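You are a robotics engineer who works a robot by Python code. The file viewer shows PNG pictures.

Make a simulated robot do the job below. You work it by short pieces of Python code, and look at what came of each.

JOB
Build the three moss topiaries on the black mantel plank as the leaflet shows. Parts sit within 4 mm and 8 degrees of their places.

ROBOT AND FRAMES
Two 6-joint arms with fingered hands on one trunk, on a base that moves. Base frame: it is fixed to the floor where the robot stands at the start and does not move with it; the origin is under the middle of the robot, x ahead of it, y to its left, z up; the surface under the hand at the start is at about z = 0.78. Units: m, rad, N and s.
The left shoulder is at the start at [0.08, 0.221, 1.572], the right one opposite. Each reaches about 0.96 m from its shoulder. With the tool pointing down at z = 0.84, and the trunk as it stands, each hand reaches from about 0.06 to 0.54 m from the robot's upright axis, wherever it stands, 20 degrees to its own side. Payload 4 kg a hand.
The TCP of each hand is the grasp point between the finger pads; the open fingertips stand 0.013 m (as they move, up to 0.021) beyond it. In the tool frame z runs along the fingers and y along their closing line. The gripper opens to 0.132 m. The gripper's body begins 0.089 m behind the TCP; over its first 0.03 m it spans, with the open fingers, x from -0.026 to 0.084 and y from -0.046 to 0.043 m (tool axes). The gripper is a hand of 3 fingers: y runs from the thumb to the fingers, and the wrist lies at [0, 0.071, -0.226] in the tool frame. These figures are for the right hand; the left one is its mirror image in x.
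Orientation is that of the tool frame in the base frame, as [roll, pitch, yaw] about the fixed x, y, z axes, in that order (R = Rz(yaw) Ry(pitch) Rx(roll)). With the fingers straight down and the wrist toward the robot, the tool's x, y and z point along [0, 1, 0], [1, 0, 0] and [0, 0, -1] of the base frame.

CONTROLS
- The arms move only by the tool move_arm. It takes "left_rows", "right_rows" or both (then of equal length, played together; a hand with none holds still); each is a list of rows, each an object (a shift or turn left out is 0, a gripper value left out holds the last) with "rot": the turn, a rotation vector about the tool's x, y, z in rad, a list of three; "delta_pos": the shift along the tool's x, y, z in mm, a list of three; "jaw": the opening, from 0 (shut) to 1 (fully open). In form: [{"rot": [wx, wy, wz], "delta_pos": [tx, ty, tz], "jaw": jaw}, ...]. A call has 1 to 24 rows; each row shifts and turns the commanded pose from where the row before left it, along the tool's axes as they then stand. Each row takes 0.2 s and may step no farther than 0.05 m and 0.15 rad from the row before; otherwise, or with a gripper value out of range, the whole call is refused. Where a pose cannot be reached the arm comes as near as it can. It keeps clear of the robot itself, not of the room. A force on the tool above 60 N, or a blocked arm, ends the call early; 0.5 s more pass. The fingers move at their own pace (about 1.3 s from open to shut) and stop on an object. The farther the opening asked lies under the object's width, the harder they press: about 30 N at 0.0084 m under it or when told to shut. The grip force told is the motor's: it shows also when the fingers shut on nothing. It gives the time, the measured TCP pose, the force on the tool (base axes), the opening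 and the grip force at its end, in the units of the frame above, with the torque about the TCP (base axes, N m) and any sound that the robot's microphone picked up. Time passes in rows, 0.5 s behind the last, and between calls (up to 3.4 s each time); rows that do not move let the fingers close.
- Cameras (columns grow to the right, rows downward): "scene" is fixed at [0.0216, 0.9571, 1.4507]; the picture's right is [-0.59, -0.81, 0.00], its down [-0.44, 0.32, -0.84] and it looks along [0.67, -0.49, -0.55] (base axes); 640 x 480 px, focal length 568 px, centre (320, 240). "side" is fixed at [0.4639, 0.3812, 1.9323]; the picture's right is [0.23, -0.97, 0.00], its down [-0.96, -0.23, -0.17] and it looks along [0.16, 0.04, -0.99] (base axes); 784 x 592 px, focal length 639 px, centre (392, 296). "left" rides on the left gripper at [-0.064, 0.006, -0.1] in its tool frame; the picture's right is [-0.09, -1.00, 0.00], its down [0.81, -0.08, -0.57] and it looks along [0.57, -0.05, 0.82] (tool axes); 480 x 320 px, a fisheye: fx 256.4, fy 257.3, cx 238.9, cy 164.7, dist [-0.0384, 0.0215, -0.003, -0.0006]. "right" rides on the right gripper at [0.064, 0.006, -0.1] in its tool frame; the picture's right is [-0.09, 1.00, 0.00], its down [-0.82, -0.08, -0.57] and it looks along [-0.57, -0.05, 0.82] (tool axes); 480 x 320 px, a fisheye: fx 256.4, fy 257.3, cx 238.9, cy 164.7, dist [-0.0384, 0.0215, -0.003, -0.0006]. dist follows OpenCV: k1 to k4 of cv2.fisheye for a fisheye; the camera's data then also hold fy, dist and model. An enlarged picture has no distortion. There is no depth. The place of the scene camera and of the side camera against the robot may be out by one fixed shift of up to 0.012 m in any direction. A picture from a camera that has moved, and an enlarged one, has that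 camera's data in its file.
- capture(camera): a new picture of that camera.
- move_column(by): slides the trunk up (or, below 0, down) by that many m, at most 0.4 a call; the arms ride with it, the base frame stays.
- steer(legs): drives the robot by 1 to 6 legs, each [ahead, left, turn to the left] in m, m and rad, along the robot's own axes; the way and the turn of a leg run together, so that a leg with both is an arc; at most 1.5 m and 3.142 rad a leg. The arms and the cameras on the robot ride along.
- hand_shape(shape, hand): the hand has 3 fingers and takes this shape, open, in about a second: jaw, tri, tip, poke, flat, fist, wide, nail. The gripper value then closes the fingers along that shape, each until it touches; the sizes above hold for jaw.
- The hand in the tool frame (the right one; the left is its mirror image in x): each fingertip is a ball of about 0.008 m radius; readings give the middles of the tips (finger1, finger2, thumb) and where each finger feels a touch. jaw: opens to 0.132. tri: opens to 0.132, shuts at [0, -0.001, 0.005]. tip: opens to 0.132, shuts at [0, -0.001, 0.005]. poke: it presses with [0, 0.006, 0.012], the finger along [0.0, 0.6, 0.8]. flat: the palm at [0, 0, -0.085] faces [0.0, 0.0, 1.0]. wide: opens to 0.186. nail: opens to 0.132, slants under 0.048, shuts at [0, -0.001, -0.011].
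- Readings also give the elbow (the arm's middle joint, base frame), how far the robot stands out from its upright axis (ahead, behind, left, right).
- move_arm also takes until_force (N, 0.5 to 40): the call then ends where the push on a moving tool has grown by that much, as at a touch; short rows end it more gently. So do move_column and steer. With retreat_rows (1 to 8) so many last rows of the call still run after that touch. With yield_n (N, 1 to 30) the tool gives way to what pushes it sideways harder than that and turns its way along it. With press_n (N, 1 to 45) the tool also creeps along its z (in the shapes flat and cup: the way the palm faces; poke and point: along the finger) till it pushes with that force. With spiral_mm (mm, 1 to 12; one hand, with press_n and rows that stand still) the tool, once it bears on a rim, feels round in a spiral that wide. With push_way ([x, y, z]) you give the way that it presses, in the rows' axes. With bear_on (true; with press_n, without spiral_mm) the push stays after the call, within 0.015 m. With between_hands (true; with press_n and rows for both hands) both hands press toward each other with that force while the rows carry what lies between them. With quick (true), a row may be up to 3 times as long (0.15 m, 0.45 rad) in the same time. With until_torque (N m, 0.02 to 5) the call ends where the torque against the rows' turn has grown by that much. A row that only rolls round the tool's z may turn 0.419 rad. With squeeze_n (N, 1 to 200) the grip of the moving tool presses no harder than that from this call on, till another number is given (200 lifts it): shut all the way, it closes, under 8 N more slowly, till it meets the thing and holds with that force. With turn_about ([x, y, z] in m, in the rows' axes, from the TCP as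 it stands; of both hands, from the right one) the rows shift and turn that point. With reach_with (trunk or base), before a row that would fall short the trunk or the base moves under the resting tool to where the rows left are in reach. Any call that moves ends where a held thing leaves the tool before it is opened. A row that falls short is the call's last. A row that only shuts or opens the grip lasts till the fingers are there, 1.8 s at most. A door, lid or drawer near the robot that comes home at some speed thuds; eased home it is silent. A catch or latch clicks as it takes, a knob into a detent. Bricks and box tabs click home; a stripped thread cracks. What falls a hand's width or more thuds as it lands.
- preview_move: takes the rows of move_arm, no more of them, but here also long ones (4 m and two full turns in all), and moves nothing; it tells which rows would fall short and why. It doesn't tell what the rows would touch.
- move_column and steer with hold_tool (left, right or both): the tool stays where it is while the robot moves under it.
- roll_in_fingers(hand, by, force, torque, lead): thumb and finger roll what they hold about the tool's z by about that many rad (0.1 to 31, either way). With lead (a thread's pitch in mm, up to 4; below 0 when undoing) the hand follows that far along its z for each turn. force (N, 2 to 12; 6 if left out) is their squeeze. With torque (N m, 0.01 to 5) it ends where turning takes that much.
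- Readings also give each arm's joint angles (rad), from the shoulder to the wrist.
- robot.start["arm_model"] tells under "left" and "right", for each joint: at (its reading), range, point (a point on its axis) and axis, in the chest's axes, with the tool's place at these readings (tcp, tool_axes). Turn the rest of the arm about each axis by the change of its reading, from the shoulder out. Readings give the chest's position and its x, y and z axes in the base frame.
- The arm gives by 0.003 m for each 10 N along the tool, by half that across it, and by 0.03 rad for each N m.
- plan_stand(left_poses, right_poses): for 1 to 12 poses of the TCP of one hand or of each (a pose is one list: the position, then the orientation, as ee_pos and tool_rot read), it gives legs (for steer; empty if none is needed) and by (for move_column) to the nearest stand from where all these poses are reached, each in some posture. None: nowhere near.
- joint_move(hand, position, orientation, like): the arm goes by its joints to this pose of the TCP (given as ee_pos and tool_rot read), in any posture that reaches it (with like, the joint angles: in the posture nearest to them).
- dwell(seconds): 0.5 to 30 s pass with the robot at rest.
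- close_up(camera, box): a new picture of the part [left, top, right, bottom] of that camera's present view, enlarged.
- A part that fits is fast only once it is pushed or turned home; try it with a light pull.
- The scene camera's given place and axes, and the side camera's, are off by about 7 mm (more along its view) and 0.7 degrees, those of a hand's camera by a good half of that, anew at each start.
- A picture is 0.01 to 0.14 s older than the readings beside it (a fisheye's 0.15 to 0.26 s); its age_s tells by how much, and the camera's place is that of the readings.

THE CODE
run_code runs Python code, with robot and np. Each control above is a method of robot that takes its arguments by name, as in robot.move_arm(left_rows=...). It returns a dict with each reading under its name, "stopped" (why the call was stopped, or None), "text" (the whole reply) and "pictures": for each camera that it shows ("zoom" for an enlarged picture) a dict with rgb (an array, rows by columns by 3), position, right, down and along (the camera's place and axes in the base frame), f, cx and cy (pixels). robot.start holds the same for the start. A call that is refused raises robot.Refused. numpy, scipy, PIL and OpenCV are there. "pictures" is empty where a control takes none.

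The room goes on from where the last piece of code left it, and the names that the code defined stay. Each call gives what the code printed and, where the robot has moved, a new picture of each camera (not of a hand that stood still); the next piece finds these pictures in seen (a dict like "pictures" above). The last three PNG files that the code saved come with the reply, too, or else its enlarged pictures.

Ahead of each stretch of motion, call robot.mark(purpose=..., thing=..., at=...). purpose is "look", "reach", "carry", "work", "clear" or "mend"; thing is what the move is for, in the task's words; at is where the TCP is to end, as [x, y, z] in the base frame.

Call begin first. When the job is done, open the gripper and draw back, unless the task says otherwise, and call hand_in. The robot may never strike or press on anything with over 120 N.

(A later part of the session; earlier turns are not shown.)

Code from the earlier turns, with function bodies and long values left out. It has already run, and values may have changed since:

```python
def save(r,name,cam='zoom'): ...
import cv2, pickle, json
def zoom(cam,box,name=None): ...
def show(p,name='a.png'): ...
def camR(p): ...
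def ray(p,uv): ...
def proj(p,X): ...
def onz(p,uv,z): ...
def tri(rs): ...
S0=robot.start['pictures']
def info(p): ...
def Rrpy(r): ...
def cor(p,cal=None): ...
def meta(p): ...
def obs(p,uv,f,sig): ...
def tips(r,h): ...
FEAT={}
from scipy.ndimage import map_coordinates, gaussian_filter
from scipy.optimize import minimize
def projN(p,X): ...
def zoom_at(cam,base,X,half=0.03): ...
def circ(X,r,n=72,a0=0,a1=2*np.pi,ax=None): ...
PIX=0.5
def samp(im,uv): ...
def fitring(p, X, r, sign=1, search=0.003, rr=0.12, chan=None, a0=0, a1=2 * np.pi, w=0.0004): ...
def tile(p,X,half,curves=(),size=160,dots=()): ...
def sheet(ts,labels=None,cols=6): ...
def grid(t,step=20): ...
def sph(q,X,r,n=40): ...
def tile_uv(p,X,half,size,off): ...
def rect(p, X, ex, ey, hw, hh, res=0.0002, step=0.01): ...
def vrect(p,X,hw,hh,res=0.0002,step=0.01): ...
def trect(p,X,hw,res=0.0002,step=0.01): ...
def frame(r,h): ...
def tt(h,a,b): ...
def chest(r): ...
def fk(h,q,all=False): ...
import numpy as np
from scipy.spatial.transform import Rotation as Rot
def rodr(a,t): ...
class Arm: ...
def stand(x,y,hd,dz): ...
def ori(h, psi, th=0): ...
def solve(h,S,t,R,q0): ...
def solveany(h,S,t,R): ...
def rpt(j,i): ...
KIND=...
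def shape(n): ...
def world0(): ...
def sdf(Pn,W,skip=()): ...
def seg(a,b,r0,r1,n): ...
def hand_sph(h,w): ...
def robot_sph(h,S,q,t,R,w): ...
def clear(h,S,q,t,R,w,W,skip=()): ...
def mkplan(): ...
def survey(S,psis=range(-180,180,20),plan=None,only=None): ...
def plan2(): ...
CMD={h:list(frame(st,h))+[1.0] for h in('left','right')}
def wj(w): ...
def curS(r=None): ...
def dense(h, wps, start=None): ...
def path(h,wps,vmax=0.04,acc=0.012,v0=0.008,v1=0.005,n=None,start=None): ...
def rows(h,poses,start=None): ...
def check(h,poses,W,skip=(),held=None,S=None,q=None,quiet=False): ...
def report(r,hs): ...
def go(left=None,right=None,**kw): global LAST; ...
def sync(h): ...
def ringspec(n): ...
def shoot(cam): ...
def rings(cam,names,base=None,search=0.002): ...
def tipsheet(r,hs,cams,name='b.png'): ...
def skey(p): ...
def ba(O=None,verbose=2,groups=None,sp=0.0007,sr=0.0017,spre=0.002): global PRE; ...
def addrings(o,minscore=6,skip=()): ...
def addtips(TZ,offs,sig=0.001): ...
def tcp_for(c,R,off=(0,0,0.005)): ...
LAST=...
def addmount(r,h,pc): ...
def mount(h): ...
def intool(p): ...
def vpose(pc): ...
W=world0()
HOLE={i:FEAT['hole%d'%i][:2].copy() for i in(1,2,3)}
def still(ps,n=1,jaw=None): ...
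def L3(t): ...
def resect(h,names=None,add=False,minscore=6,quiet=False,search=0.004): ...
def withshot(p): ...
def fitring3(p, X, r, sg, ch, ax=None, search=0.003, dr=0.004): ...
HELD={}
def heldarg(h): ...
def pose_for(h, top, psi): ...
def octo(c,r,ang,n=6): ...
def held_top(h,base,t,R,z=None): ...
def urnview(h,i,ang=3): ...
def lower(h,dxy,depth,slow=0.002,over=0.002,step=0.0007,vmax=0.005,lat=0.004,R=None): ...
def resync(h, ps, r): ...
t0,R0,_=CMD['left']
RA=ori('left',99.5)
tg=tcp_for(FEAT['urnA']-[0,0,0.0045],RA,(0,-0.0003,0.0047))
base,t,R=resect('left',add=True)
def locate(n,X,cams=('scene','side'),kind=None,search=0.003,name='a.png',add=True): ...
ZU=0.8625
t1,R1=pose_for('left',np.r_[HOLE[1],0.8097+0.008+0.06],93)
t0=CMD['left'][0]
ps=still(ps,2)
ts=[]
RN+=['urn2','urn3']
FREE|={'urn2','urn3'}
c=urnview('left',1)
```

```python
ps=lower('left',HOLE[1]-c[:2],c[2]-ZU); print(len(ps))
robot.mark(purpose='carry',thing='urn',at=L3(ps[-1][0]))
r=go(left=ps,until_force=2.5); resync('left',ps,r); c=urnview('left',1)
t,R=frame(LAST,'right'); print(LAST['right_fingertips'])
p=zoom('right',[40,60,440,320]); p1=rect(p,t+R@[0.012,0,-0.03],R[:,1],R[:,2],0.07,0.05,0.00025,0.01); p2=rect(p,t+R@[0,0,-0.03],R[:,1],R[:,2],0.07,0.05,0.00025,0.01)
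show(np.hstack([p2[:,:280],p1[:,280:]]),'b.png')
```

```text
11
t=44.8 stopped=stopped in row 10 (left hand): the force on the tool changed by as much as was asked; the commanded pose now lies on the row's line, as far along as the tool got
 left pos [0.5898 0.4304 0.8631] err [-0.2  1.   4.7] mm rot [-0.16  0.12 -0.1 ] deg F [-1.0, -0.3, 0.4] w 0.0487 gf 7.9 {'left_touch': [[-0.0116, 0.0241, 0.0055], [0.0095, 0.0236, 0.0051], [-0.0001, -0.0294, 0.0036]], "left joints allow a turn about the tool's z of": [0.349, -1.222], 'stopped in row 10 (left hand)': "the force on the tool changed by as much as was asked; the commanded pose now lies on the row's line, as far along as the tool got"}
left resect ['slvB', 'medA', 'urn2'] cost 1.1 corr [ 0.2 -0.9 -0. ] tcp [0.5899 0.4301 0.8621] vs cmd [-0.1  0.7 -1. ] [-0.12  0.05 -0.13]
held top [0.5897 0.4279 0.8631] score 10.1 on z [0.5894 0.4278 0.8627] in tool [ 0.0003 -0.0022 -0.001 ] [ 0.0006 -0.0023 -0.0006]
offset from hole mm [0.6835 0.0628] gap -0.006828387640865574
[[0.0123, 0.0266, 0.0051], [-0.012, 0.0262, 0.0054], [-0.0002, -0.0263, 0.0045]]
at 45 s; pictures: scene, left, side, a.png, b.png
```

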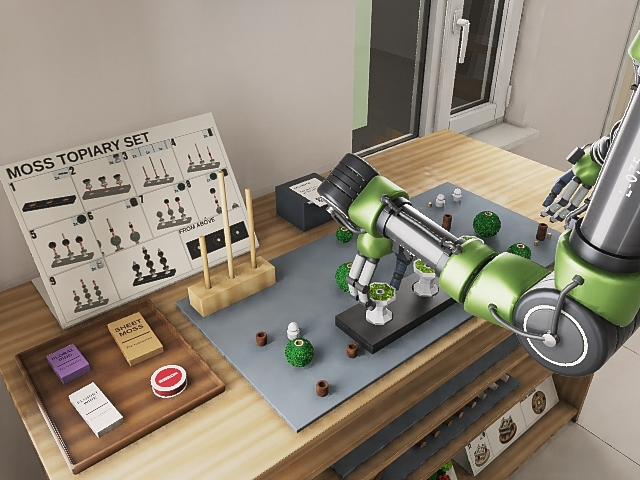

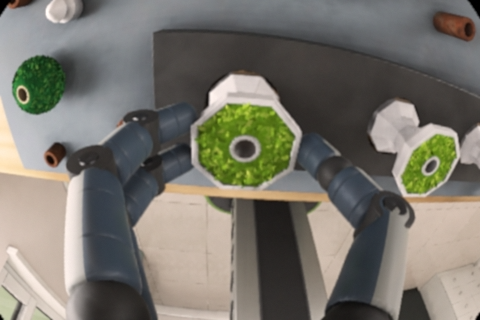

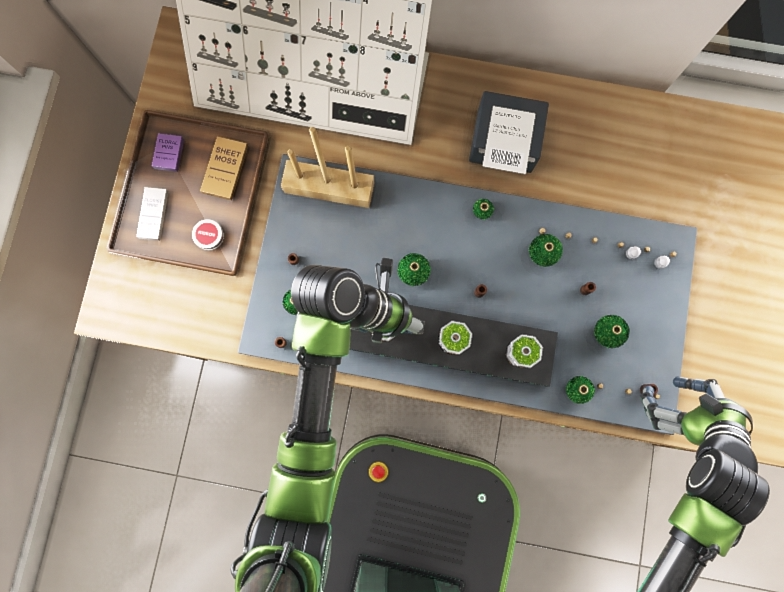

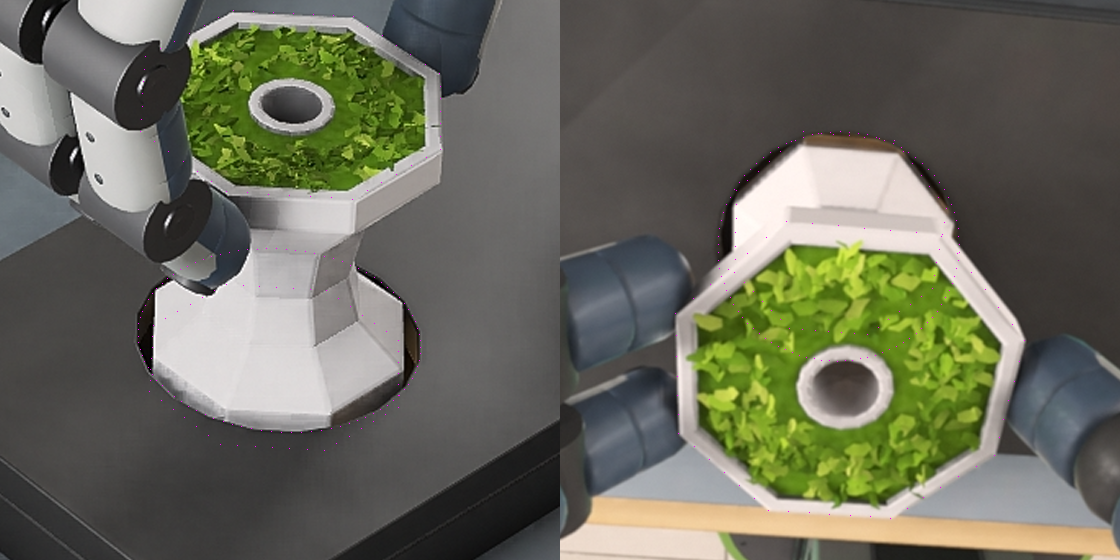

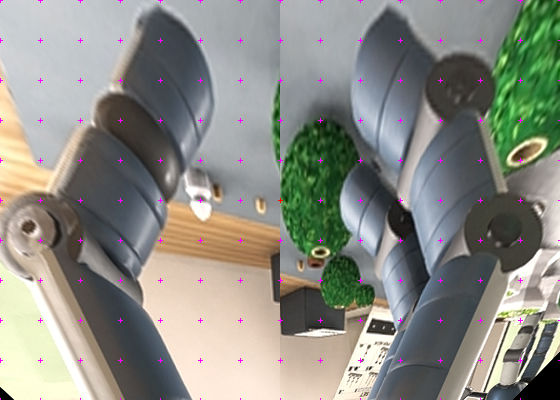

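```python
W['urnA']=np.r_[c[:2],ZU-0.06]
def hand_sph(h,w):
    d=w/2+0.0085; L=[]
    for x,s in((0.012,1),(-0.012,1),(0,-1)):
        k=0.041+0.27*d+(0.003 if s<0 else 0); m=0.018+0.74*d
        L+=[seg([x,s*d,0.005],[x,s*m,-0.017],0.0085,0.010,4),seg([x,s*m,-0.017],[x,s*k,-0.049],0.010,0.012,5),seg([x,s*k,-0.049],[x,s*0.03,-0.09],0.012,0.011,5)]
    L+=[seg([0,-0.018,-0.118],[0,0.018,-0.118],0.032,0.032,3),seg([0,0,-0.14],[0,0.045,-0.195],0.042,0.042,4),seg([0.02,0,-0.12],[0.074,0.006,-0.118],0.01,0.01,5),[[0.075,0.006,-0.118,0.021]],seg([-0.034,0,-0.112],[-0.034,0,-0.132],0.011,0.011,3),[[0,-0.03,-0.145,0.025]]]
    S=np.vstack(L)
    if h=='left': S[:,0]*=-1
    return S
def shape(n):
    if n[:4]=='slvL': return ('cyl',0.0095,0.0354)
    if n[:3]=='slv': return ('cyl',0.0095,0.0182)
    if n[0]=='d': return ('cyl',0.005,DL[n])
    return KIND[n[:3]]
DL={'dS':0.149,'dM':0.209,'dL':0.257}
for n in DL: W[n]=FEAT[n]-[0,0,DL[n]]
t0,R0,_=CMD['left']
Rd=ori('left',92,-90); tg=tcp_for(np.r_[FEAT['dM'][:2],0.945],Rd,(0,-0.0003,0.0042)); tp=tg-Rd[:,2]*0.045
ps=[(t0,R0,wj(0.068))]
ps+=path('left',[(t0+[0,0,0.055],None,None,0.03),(tp+[-0.03,0,0.01],Rd,wj(0.028),0.03),(tp,Rd)],start=ps[-1],vmax=0.04,v1=0.003)
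q=check('left',ps[3:],W); print(max(np.linalg.norm(x['rot']) for x in rows('left',ps)))
p2=path('left',[(tg,Rd)],start=ps[-1]); q=check('left',p2,W,('dM',),q=q)
for psi in(50,60,70,80):
    R1=ori('left',psi,-90); t1=tcp_for(np.r_[FEAT['urn3'][:2],0.945+0.082],R1,(0,-0.0003,0.0042))
    p3=path('left',[(tg+[0,0,0.07],None,None,0.02),(t1+[0,0,0.02],R1,None,0.03),(t1,R1),(t1-[0,0,0.07],R1)],start=p2[-1]); check('left',p3,W,('dM',),q=q)
```

```text
left n=15 ikerr 0.0000 margin 0.19(J6@0) dq 0.22 clear 36mm dM@14  q [ 0.4  -0.01  0.    1.32  1.71 -1.08 -0.29]
0.12886388573550916
left n=3 ikerr 0.0000 margin 0.94(J6@0) dq 0.07 clear 9mm dL@2  q [ 0.36  0.12  0.    1.18  1.74 -1.04 -0.32]
left n=17 ikerr 0.0000 margin 0.66(J4@12) dq 0.12 clear 9mm dL@0  q [-0.28 -0.26  0.    1.61  1.68 -1.12 -0.25]
left n=17 ikerr 0.0000 margin 0.61(J4@12) dq 0.13 clear 9mm dL@0  q [-0.42 -0.32  0.    1.65  1.8  -0.82 -0.33]
left n=17 ikerr 0.0000 margin 0.59(J4@12) dq 0.21 clear 9mm dL@0  q [-0.6  -0.34  0.    1.67  2.04 -0.51 -0.52]
left n=17 ikerr 0.0000 margin 0.11(J5@16) dq 0.53 clear 9mm dL@0  q [-0.77 -0.33  0.    1.66  2.76 -0.26 -1.19]
at 45 s; pictures: none, as the robot has not moved
```

```python
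robot.mark(purpose='reach',thing='medium dowel',at=L3(tp))
r=go(left=ps)
locate('urn1',np.r_[c[:2],ZU],name=None); RN+=['urn1']; FREE|={'urn1'}; W['urnA']=FEAT['urn1']-[0,0,0.06]
base,t,R=resect('left',add=True)
def dowel_curves(top,bot,r,q,n=30):
    ax=(top-bot)/np.linalg.norm(top-bot); e=np.cross(ax,(top+bot)/2-q['position']); e/=np.linalg.norm(e)
    return [np.linspace(top,bot,n)+e*r,np.linspace(top,bot,n)-e*r]
def draw(p,curves,col=(255,0,255),rad=1):
    im=np.ascontiguousarray(p['rgb']).astype(np.uint8).copy(); q=cor(p)
    for C in curves:
        for a in projN(q,np.atleast_2d(C))-PIX:
            if np.all(np.abs(a)<3000): cv2.circle(im,(int(round(a[0])),int(round(a[1]))),rad,col,-1) if rad else cv2.rectangle(im,(int(round(a[0])),int(round(a[1]))),(int(round(a[0])),int(round(a[1]))),col,-1)
    return im
p=withshot(zoom('left',[140,10,340,310]))
show(draw(p,sum([dowel_curves(FEAT[n],np.r_[FEAT[n][:2],0.828],0.0049,cor(p)) for n in DL],[])),'a.png')
```

```text
t=49.7 stopped=None
 left pos [0.7754 0.5402 0.9437] err [ 0.7  0.5 -1.3] mm rot [0.15 0.05 0.01] deg F [0.2, 0.1, 0.2] w 0.0296 gf 0.1 {"left joints allow a turn about the tool's z of": [4.189, -1.396]}
  scene [0.5891 0.4277 0.8625] dia 15.1 score 8.5
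  side [0.589  0.4275 0.8625] dia 15.0 score 10.5
urn1 [0.5891 0.4276 0.8624] [0.0001 0.0001]
left resect ['small'] cost 1.9 corr [ 0.6  0.9 -0.8] tcp [0.774  0.5392 0.9427] vs cmd [-0.8 -0.4 -2.3] [ 0.08  0.15 -0.18]
at 50 s; pictures: scene, left, side, a.png
```

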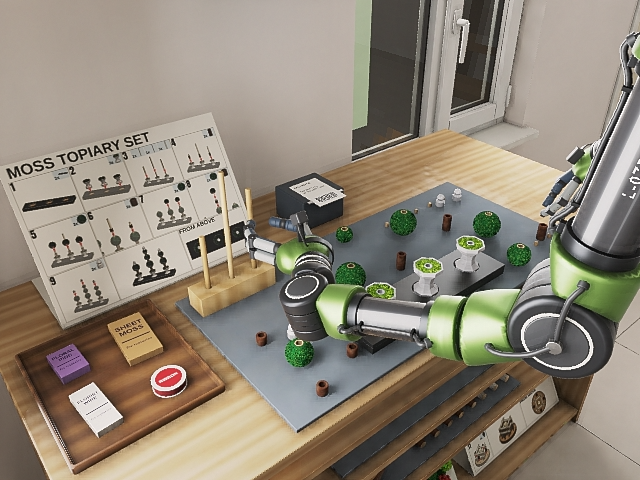

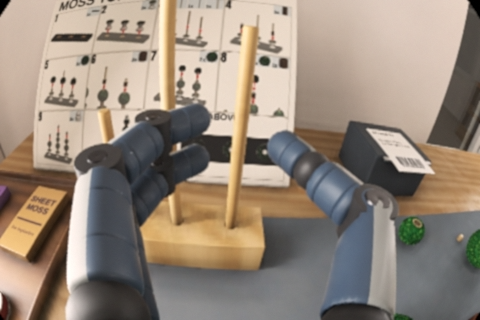

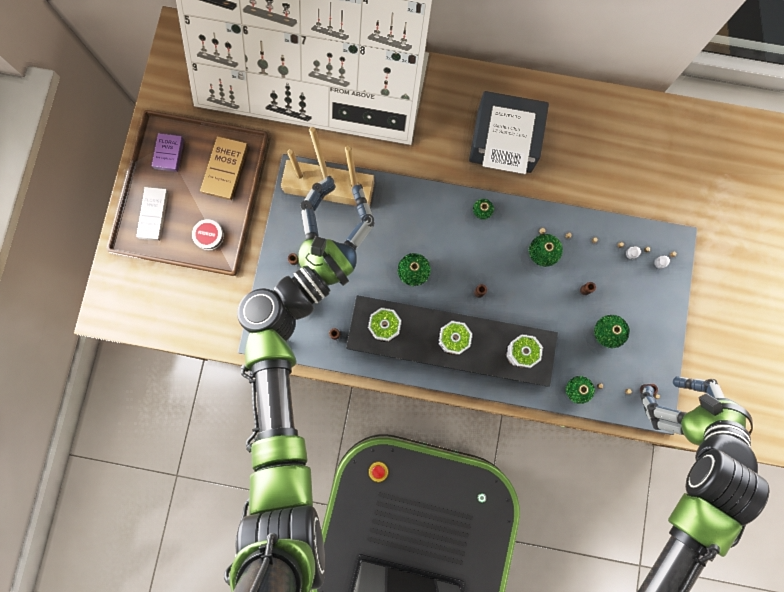

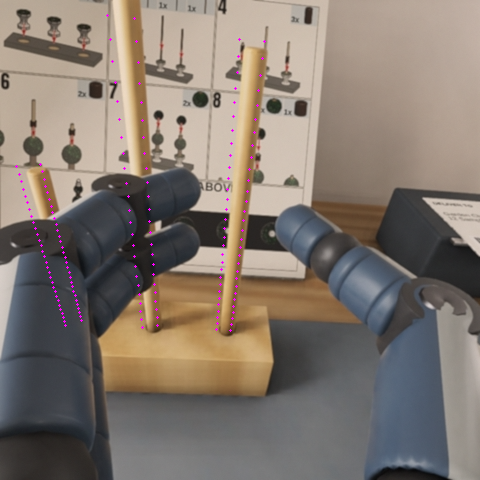

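```python
def fitline(p,top,bot,r,search=0.003,s0=0.0,s1=1.0,w=0.0004,n=60,rfree=True):
    # silhouette of a cylinder; returns the two axis points shifted sideways in this view, radius, score
    q=cor(p); top=np.asarray(top,float); bot=np.asarray(bot,float); ax=(top-bot)/np.linalg.norm(top-bot)
    e=np.cross(ax,(top+bot)/2-q['position']); e/=np.linalg.norm(e)
    ims=[gaussian_filter(p['rgb'][...,k].astype(float),0.7) for k in range(3)]; Hh,Wd=ims[0].shape
    s=np.linspace(s0,s1,n); C=bot+s[:,None]*(top-bot)
    dist=np.linalg.norm(np.cross(C-q['position'],ax),axis=1).mean(); k=1/np.sqrt(1-(r/dist)**2)
    us=np.arange(-(r*1.3+search+0.002),r*1.3+search+0.002,0.00005)
    uv=projN(q,C[:,None,:]+us[None,:,None]*e); ok=((uv[...,0]>2)&(uv[...,0]<Wd-2)&(uv[...,1]>2)&(uv[...,1]<Hh-2))
    I=np.stack([samp(im,uv) for im in ims],-1); m=max(1,int(round(w/0.00005)))
    G=np.zeros(I.shape[:2]); G[:,m:-m]=np.linalg.norm(I[:,2*m:]-I[:,:-2*m],axis=-1); G=np.sqrt(G+4)-2; G*=ok
    def sc(v):
        o=v[0]+(v[1]-v[0])*s; i=np.arange(n)
        return -0.5*sum(map_coordinates(G,[i,(o+sg*v[2]*k-us[0])/0.00005],order=1).mean() for sg in(-1,1))
    g=np.arange(-search,search+1e-9,0.00025); best=min((sc((a,b,r)),a,b,r) for a in g for b in g)
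    v0=np.array(best[1:])*1000
    o=minimize(lambda v:sc((v[0]/1000,v[1]/1000,v[2]/1000 if rfree else r)),v0,method='Nelder-Mead',options=dict(xatol=0.005,fatol=1e-4,initial_simplex=v0+np.vstack([np.zeros(3),np.eye(3)*0.15])))
    v=o.x/1000; return top+e*v[1],bot+e*v[0],(v[2] if rfree else r),-o.fun,e
def plane_of(p,a,b):
    o=cor(p)['position']; nrm=np.cross(a-o,b-o); nrm/=np.linalg.norm(nrm); return nrm,nrm@o
def line_from(planes,z0,z1):
    out=[]
    for z in(z0,z1):
        A=np.array([n[:2] for n,d in planes]); b=np.array([d-n[2]*z for n,d in planes]); out.append(np.r_[np.linalg.lstsq(A,b,rcond=None)[0],z])
    return out
DLINE={}
for n in DL:
    top=FEAT[n]-[0,0,0.003]; bot=np.r_[FEAT[n][:2],0.835]; pl=[]
    for cm in('scene','side'):
        p=zoom_at(cm,S0[cm],(top+bot)/2,0.11); a,b,rr,s,e=fitline(p,top,bot,0.0049,0.002); pl.append(plane_of(p,a,b)); print(n,cm,np.round([(a-top)@e*1000,(b-bot)@e*1000,rr*2000,s],2))
    print(line_from(pl,top[2],bot[2]))
p=zoom('left',[190,10,300,240]); top=FEAT['dM']-[0,0,0.003]; bot=np.r_[FEAT['dM'][:2],0.835]
t,R=frame(LAST,'left'); a,b,rr,s,e=fitline(intool(p),R.T@(top-t),R.T@(bot-t),0.0049,0.004); print('tool',a,b,rr*2000,s, 'expected',R.T@(top-t),R.T@(bot-t))
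show(draw(intool(p),dowel_curves(a,b,rr,cor(intool(p)))),'a.png')
TZ=tipsheet(LAST,['left'],['scene','side','own'])
```

```text
dS scene [-0.17 -0.04  9.82  7.3 ]
dS side [0.16 0.25 9.98 5.81]
[array([0.8184, 0.6413, 0.935 ]), array([0.8184, 0.6414, 0.835 ])]
dM scene [-0.1  -0.1   9.95  3.8 ]
dM side [-0.07  0.05 10.17  6.37]
[array([0.8239, 0.541 , 0.9947]), array([0.8237, 0.5411, 0.835 ])]
dL scene [0.08 0.08 9.9  6.95]
dL side [0.06 0.35 9.99 6.54]
[array([0.8214, 0.5911, 1.043 ]), array([0.821 , 0.5912, 0.835 ])]
tool [-0.051  -0.0014  0.0484] [ 0.1087 -0.002   0.0486] 9.639430607930239 5.862296373833134 expected [-0.051  -0.0007  0.0485] [ 0.1087 -0.0011  0.0486]
at 50 s; pictures: a.png, b.png
```

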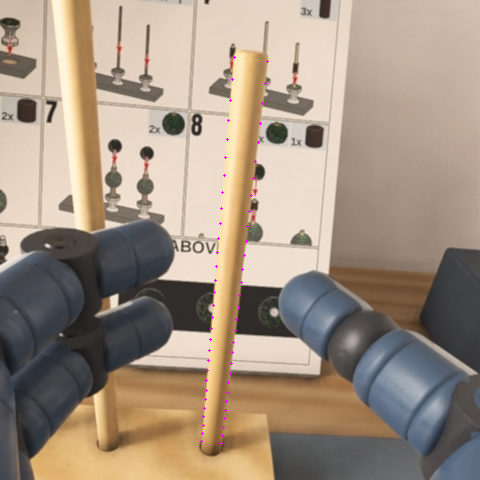

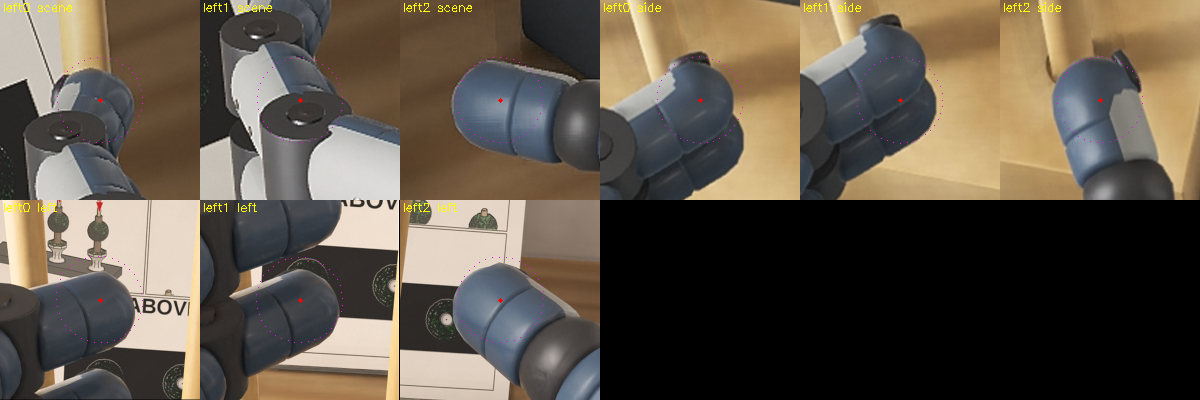

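```python
addtips(TZ,{('left',0,'side'):(-7,2),('left',1,'side'):(-4,4),('left',2,'side'):(-5,3),('left',2,'scene'):(-5,4),('left',0,'left'):(-5,10),('left',1,'left'):(-2,9),('left',2,'left'):(-3,5)})
tg2=tg+[0,-0.0014,0]
ps=still(path('left',[(tg2,Rd)],vmax=0.02,acc=0.006,v1=0.003),1,0.0)
robot.mark(purpose='reach',thing='medium dowel',at=L3(tg2))
r=go(left=ps,squeeze_n=8)
def dowel_now(top,bot,cams=('scene','side'),h='left',search=0.003,name='a.png',s0=0,s1=1):
    pl=[];ims=[]
    for cm in cams:
        p=zoom_at(cm,S0[cm],(top+bot)/2,np.linalg.norm(top-bot)*0.6); a,b,rr,s,e=fitline(p,top,bot,0.005,search,s0,s1,rfree=False); pl.append(plane_of(p,a,b)); print(' ',cm,np.round([(a-top)@e*1000,(b-bot)@e*1000,s],2))
        ims.append(cv2.resize(draw(p,dowel_curves(a,b,rr,cor(p))),(640,480)))
    a,b=line_from(pl,top[2],bot[2]); ax=(a-b)/np.linalg.norm(a-b); print('line',a,b,'tilt deg',np.degrees(ax[:2]))
    if name: show(np.hstack(ims),name)
    return a,b
a,b=dowel_now(FEAT['dM']-[0,0,0.003],np.r_[FEAT['dM'][:2],0.835])
```

```text
t=53.0 stopped=None
 left pos [0.8213 0.5398 0.9444] err [ 1.6 -0.  -0.6] mm rot [ 0.02  0.22 -0.17] deg F [-0.8, 0.3, 0.4] w 0.0086 gf 7.6 {'left_mean force': [0.01, -0.01, -0.12], 'left_touch': [[-0.0117, 0.0043, 0.0032], [0.0115, 0.0045, 0.0029], [-0.0004, -0.0053, 0.0022]], 'right_mean force': [-0.02, 0.07, 0.06], "left joints allow a turn about the tool's z of": [4.189, -1.396]}
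  scene [-0.7  -0.04  4.12]
  side [0.56 0.27 5.77]
line [0.8225 0.541  0.9947] [0.8236 0.5412 0.835 ] tilt deg [-0.3918 -0.0608]
at 53 s; pictures: scene, left, side, a.png
```

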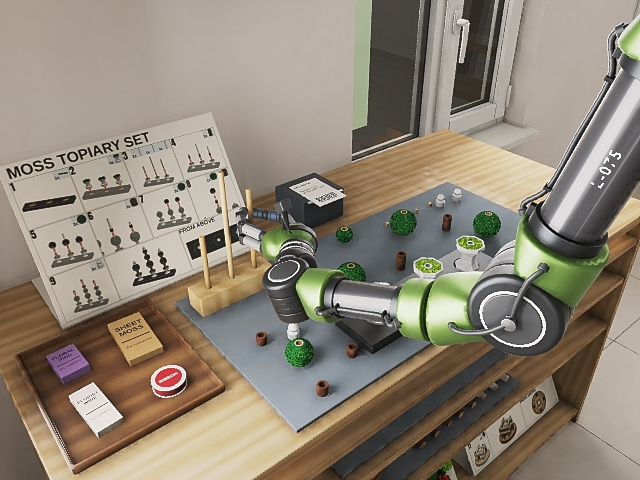

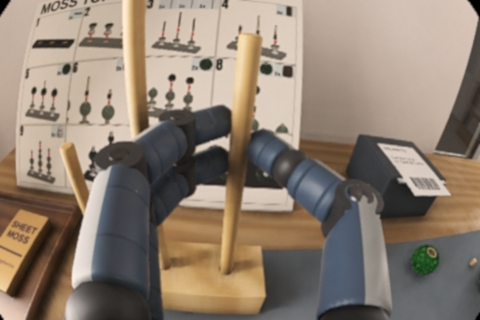

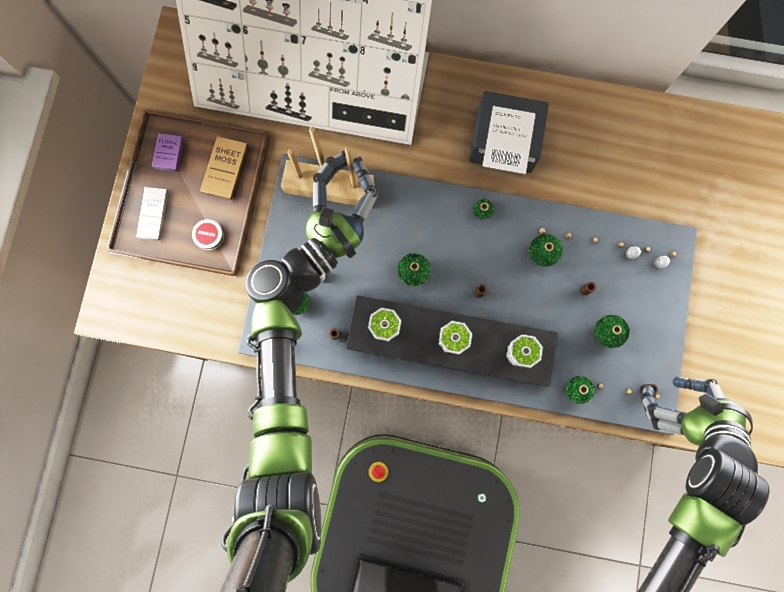

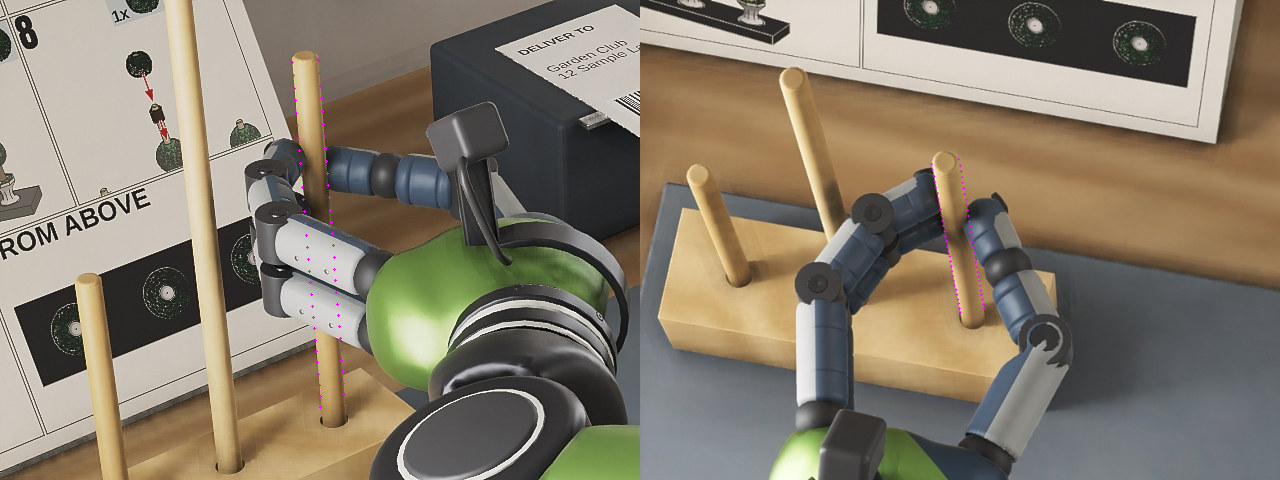

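```python
t0,R0,_=CMD['left']; t,R=frame(LAST,'left')
HELD['left']=dict(n='dM',top=R.T@(np.array([0.8225,0.541,0.9977])-t),ax=R.T@((a-b)/np.linalg.norm(a-b)),th=-90); print(HELD['left'])
t1,R1=pose_for('left',np.r_[FEAT['urn3'][:2],ZU+0.009+DL['dM']],58)
ps=path('left',[(t0+[0,0,0.085],None,None,0.03),(t1+[0,0,0.025],R1,None,0.025),(t1,R1)],vmax=0.04,acc=0.005,v0=0.004,v1=0.003); ps=still(ps,2)
check('left',ps,W,('dM','rack','mat','table'),heldarg('left'))
robot.mark(purpose='carry',thing='medium dowel',at=L3(t1))
r=go(left=ps); print(r.get('left_touch'))
t,R=frame(LAST,'left'); g=HELD['left']; top=t+R@g['top']; bot=top-R@g['ax']*DL['dM']
a,b=dowel_now(top-[0,0,0.003],bot+[0,0,0.015],search=0.005)
show(zoom_at('scene',S0['scene'],bot,0.04),'b.png')
```

```text
{'n': 'dM', 'top': array([-0.0533,  0.0012,  0.001 ]), 'ax': array([-0.9999, -0.0004, -0.0106]), 'th': -90}
left n=22 ikerr 0.0000 margin 0.60(J4@15) dq 0.09 clear 19mm dL@0 held 9mm urnC@19 q [-0.4  -0.35  0.    1.89  1.59 -0.85 -0.02]
t=57.5 stopped=None
 left pos [0.5993 0.1857 1.0268] err [ 0.5 -2.  -0.4] mm rot [0.01 0.2  0.02] deg F [-0.6, 0.4, 0.6] w 0.0084 gf 7.7 {'left_mean force': [0.31, -0.09, -0.54], 'left_touch': [[-0.0108, 0.0049, 0.0033], [0.0119, 0.0048, 0.0029], [0.0005, -0.0047, 0.0033]], 'right_mean force': [0.27, -0.11, -0.01], "left joints allow a turn about the tool's z of": [4.538, -1.047]}
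[[-0.0108, 0.0049, 0.0033], [0.0119, 0.0048, 0.0029], [0.0005, -0.0047, 0.0033]]
  scene [-1.12 -3.08  3.45]
  side [-1.46 -1.38  7.06]
line [0.5952 0.1924 1.0771] [0.6248 0.1487 0.8861] tilt deg [-8.5529 12.6346]
at 58 s; pictures: scene, left, side, a.png, b.png
```

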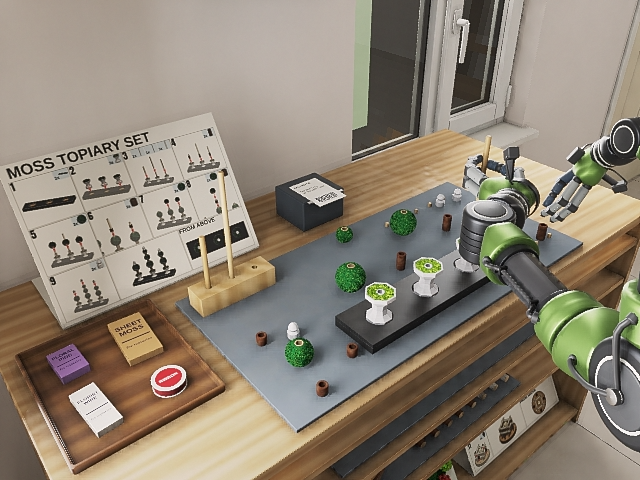

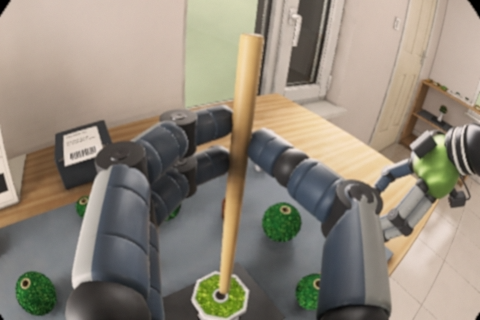

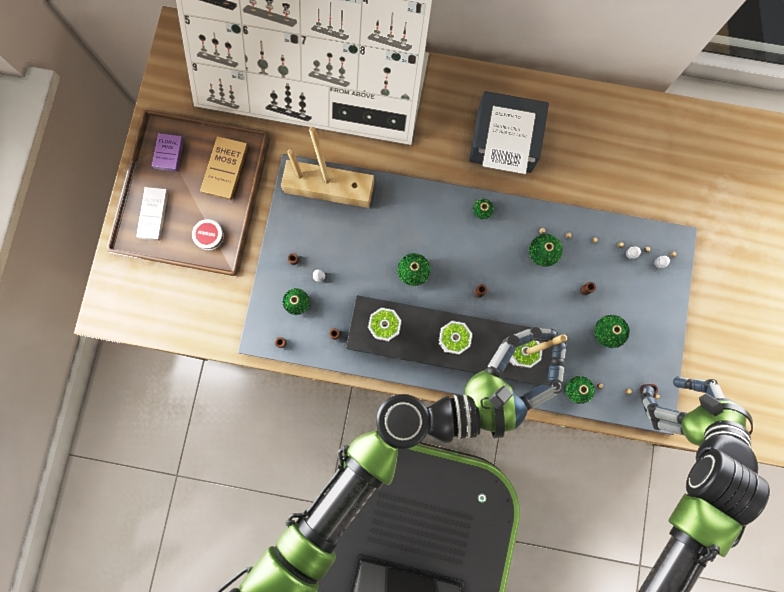

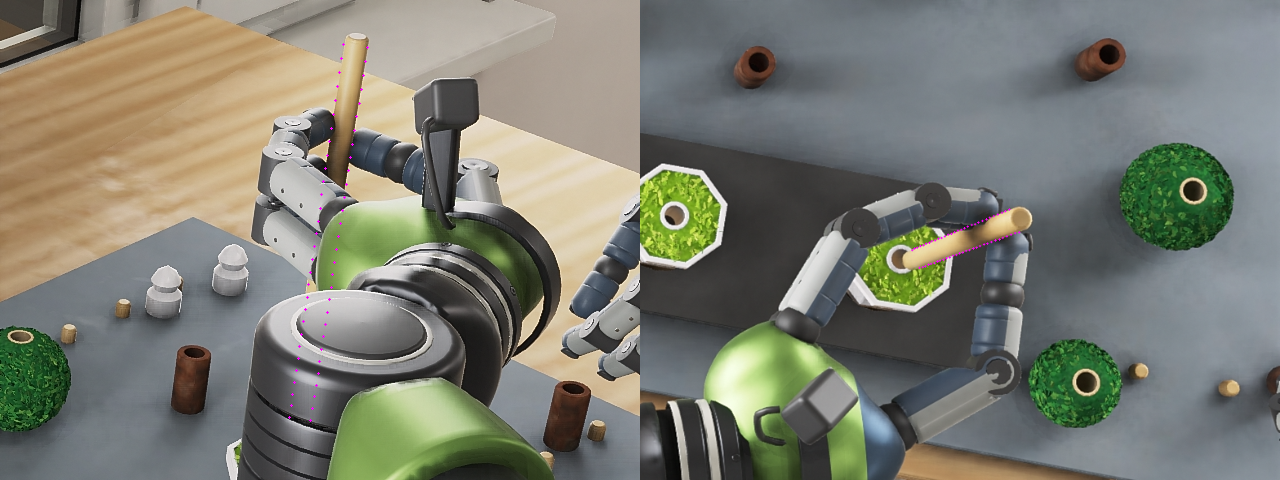

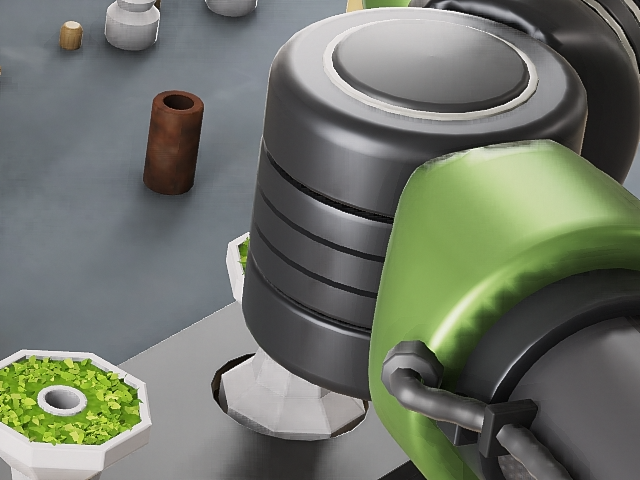

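```python
base,t,R=resect('left',add=True)
U=FEAT['urn3']
pS=zoom_at('side',S0['side'],U+[0,0,0.01],0.03); pL=withshot(zoom_at('left',base,U+[0,0,0.01],0.03))
show(np.hstack([tile(pS,U+[0,0,0.008],0.018,[circ(U,0.0075,60)],500),tile(pL,U+[0,0,0.008],0.018,[circ(U,0.0075,60)],500)]),'a.png')
br=shoot('right'); show(draw(br,dowel_curves(top,bot,0.005,cor(br))),'b.png')
```

```text
left resect ['bigC', 'small', 'urn3'] cost 5.3 corr [ 0.7 -1.6 -1.3] tcp [0.599  0.1854 1.0284] vs cmd [ 0.2 -2.3  1.2] [ 0.07  0.07 -0.06]
at 58 s; pictures: a.png, b.png
```

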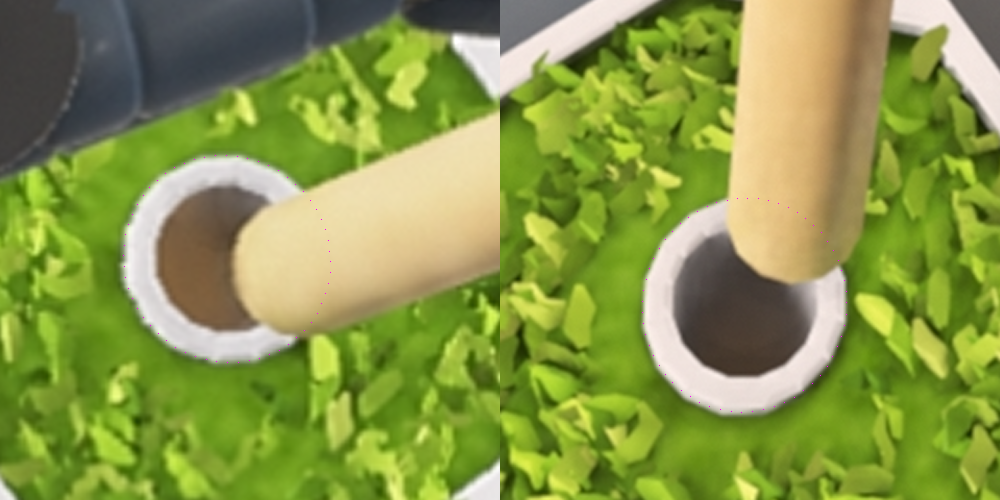

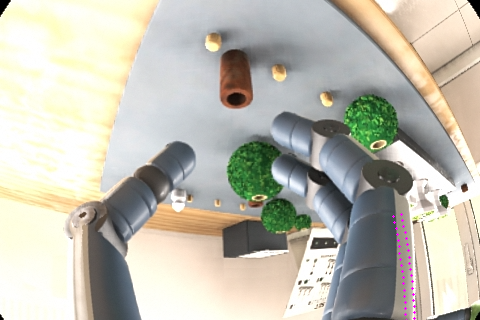

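```python
def outline_end(q,X,ax,r,up=1,length=0.012,n=24):
    # outline of a cylinder's end at X whose body runs along up*ax; returns points and outward normals
    ax=np.asarray(ax,float)*up; v=X-q['position']; e=np.cross(ax,v); e/=np.linalg.norm(e); f=np.cross(ax,e)
    d=proj(q,X+ax*0.002)-proj(q,X); df=proj(q,X+f*0.002)-proj(q,X)
    if d@df>0: f=-f
    a=np.linspace(0,np.pi,n); N=np.cos(a)[:,None]*e+np.sin(a)[:,None]*f
    s=np.linspace(0.001,length,n//2)[:,None]
    Pn=np.vstack([X+N*r,X+s*ax+e*r,X+s*ax-e*r]); return Pn,np.vstack([N,np.tile(e,(n//2,1)),np.tile(-e,(n//2,1))])
def fitshape(p,Pn,N,X,search=0.004,wpx=1.5,step=0.0003):
    # slide an outline across the view till it lies on colour edges
    q=cor(p); ims=[gaussian_filter(p['rgb'][...,k].astype(float),0.8) for k in range(3)]
    uv=projN(q,Pn); nn=projN(q,Pn+N*0.0002)-uv; tg=np.gradient(uv,axis=0); 
    nn/=np.linalg.norm(nn,axis=1)[:,None]; sc_=q['f']/((X-q['position'])@q['along']); w=max(wpx,0.0003*sc_)
    def sc(v):
        u=uv+v; g=np.sqrt(sum((samp(im,u+nn*w)-samp(im,u-nn*w))**2 for im in ims)); return -np.mean(np.sqrt(g+4)-2)
    g=np.arange(-search,search+1e-9,step)*sc_; best=min((sc(np.array([a,b])),a,b) for a in g for b in g); v0=np.array(best[1:])
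    o=minimize(sc,v0,method='Nelder-Mead',options=dict(xatol=0.02,fatol=1e-4,initial_simplex=v0+np.vstack([np.zeros(2),np.eye(2)*1.5])))
    return proj(q,X)+o.x,-o.fun
def find_end(pics,X,ax,r,up=1,length=0.012,search=0.004,name='a.png',half=0.016,extra=()):
    rs=[];ts=[];ss=[]
    for p in pics:
        q=cor(p); Pn,N=outline_end(q,X,ax,r,up,length); uv,s=fitshape(p,Pn,N,X,search); rs.append(ray(q,uv)); ss.append(round(s,1))
    Y,e=tri(rs); print('end',Y,'miss',np.round(np.array(e)*1000,2),'score',ss)
    for p in pics:
        t_=tile(p,Y,half,[],400); q=cor(p); sc_=400/(2*half/((Y-q['position'])@q['along'])*q['f'])
        for C in [outline_end(q,Y,ax,r,up,length)[0]]+list(extra):
            for a in (projN(q,C)-proj(q,Y))*sc_+199.5: cv2.circle(t_,(int(round(a[0])),int(round(a[1]))),1,(255,0,255),-1)
        ts.append(t_)
    if name: show(np.hstack(ts),name)
    return Y,rs
B,rs=find_end([pS,pL],U+[0,-0.002,0.012],[0,0,1.],0.005,search=0.005)
print('end minus bore',(B-U)*1000)
T0=t+R@g['top']-[0,0,0.001]
T,_=find_end([zoom_at(c_,S0[c_],T0,0.02) for c_ in('scene','side')]+[withshot(zoom_at('left',base,T0,0.015))],T0,[0,0,1.],0.005,up=-1,name='b.png')
ax=(T-B)/np.linalg.norm(T-B); print('tilt',np.degrees(ax[:2]),'len',np.linalg.norm(T-B),'in tool',R.T@(T-t),R.T@(B-t))
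```

```text
end [0.5971 0.1897 0.884 ] miss [2.4 2.4] score [np.float64(9.5), np.float64(8.3)]
end minus bore [-3.7471  1.8784 21.5596]
end [0.6011 0.1841 1.0797] miss [1.56 0.52 1.33] score [np.float64(5.6), np.float64(9.3), np.float64(7.2)]
tilt [ 1.1678 -1.6387] len 0.1957869623780387 in tool [-0.0513  0.      0.0018] [ 0.1444  0.0026 -0.0022]
at 58 s; pictures: a.png, b.png
```

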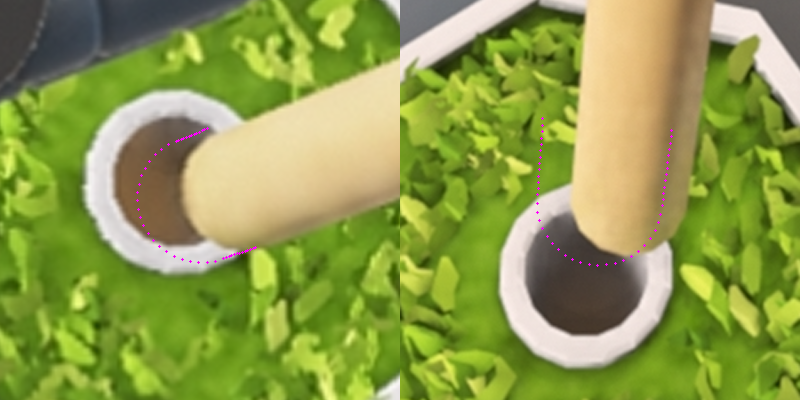

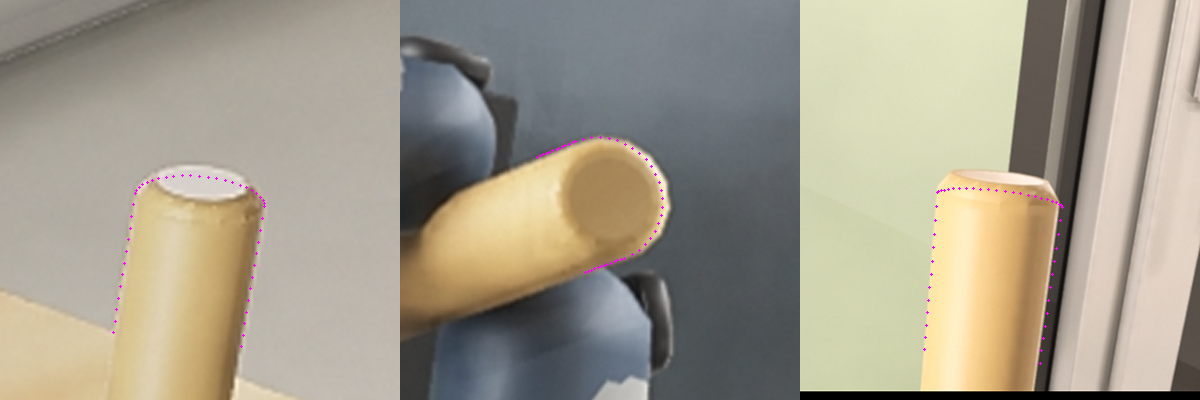

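```python
X=U+[0,0,0.008]
B0,e=tri([ray(cor(pS),tile_uv(pS,X,0.018,500,(51.5,15.5))),ray(cor(pL),tile_uv(pL,X,0.018,500,(45.5,-30)))]); print(B0,e)
B,rs=find_end([pS,pL],B0,[0,0,1.],0.005,search=0.001)
print('end minus bore',(B-U)*1000, 'ray angle',np.degrees(np.arccos(rs[0][1]@rs[1][1])))
for z in(0.008,0.010,0.012,0.014): print(z,[np.round((o+d*(U[2]+z-o[2])/d[2]-U)[:2]*1000,2) for o,d in rs])
def dowel_top(X,cams=('scene','side'),name='b.png',search=0.002):
    rs=[];ts=[]
    for cm in cams:
        p=zoom_at(cm,S0[cm],X,0.02); q=cor(p)
        Pn,N=outline_end(q,X-[0,0,0.0012],[0,0,1.],0.005,-1,0.014); C=circ(X,0.0038,36); 
        if cm=='scene': Pn,N=Pn[24:],N[24:]
        Pn=np.vstack([Pn,C]);N=np.vstack([N,(C-X)/0.0038]); uv,s=fitshape(p,Pn,N,X,search); rs.append(ray(q,uv)); ts.append((p,Pn-X))
    Y,e=tri(rs); print('dowel top',Y,'miss',np.round(np.array(e)*1000,2))
    if name: show(np.hstack([tile(p,Y,0.01,[D+Y],300) for p,D in ts]),name)
    return Y
T=dowel_top(np.array([0.6011,0.1841,1.0805]))
ax=(T-B)/np.linalg.norm(T-B); print('tilt',np.degrees(ax[:2]),'len',np.linalg.norm(T-B)+0.0012,'in tool',R.T@(T-t),R.T@(B-t))
```

```text
[0.6004 0.1844 0.8721] [np.float64(4.923355465134113e-05), np.float64(4.923355465128853e-05)]
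end [0.6001 0.1846 0.8743] miss [0.09 0.09] score [np.float64(7.6), np.float64(8.5)]
end minus bore [-0.7205 -3.1918 11.8757] ray angle 14.206978630128019
0.008 [array([-0.25, -4.01]), array([ 0.81, -4.19])]
0.01 [array([-0.51, -3.63]), array([ 0.03, -3.63])]
0.012 [array([-0.76, -3.25]), array([-0.75, -3.07])]
0.014 [array([-1.02, -2.87]), array([-1.52, -2.51])]
dowel top [0.6013 0.1837 1.081 ] miss [0.16 0.16]
tilt [ 0.3431 -0.2699] len 0.20788225159267393 in tool [-0.0526 -0.0002  0.0022] [ 0.154  -0.0001  0.0032]
at 58 s; pictures: a.png, b.png
```

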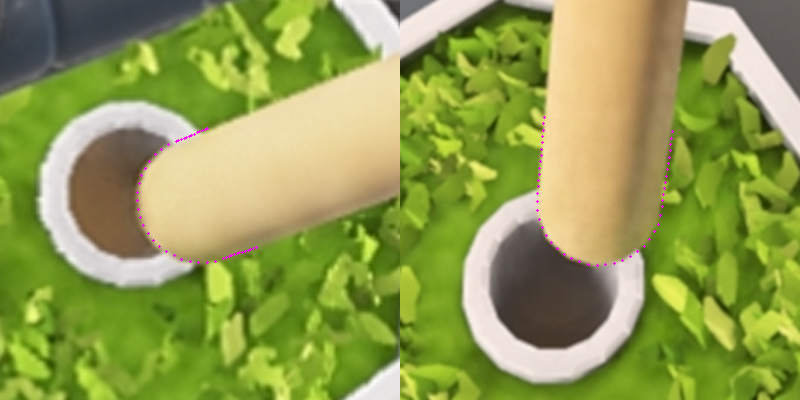

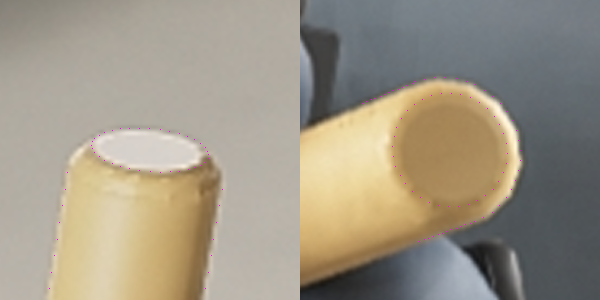

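```python
def shifted(h,d,rot=None,about=None):
    # commanded pose moved by d (base), and turned by rot (base rotation vector) about a point
    t,R,j=CMD[h]; Q=Rot.from_rotvec(rot if rot is not None else np.zeros(3)).as_matrix(); a=t if about is None else np.asarray(about)
    return a+Q@(t-a)+d,Q@R
t1,R1=shifted('left',np.r_[(U-B)[:2],-(B[2]-0.0012-U[2]-0.0025)],np.cross(ax,[0,0,1.]),B)
ps=path('left',[(t1,R1)],vmax=0.004,acc=0.002,v0=0.002,v1=0.001)
robot.mark(purpose='carry',thing='medium dowel',at=L3(t1))
r=go(left=still(ps,1))
def end_over(U,h,guess,search=0.0015,cams=('side',)):
    base,t,R=resect(h,quiet=True)
    pics=[zoom_at(c_,S0[c_],U+[0,0,0.005],0.025) for c_ in cams]+[withshot(zoom_at(h,base,U+[0,0,0.005],0.025))]
    B,rs=find_end(pics,guess,[0,0,1.],0.005,search=search,extra=[circ(U,0.0075,40)]); print('end minus bore',np.round((B-U)*1000,2)); return B
B=end_over(U,'left',U+[0,0,0.0037])
```

```text
t=58.8 stopped=None
 left pos [0.5992 0.1913 1.0183] err [ 0.6 -0.3 -0.7] mm rot [ 0.07  0.07 -0.1 ] deg F [0.7, 1.1, 0.2] w 0.0084 gf 8.2 {'left_touch': [[-0.0112, 0.0048, 0.0036], [0.0125, 0.0048, 0.0026], [-0.0004, -0.0049, 0.0032]], "left joints allow a turn about the tool's z of": [4.538, -1.047]}
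end [0.6016 0.1899 0.864 ] miss [0.58 0.58] score [np.float64(8.0), np.float64(8.5)]
end minus bore [0.79 2.06 1.52]
at 59 s; pictures: scene, left, side, a.png
```

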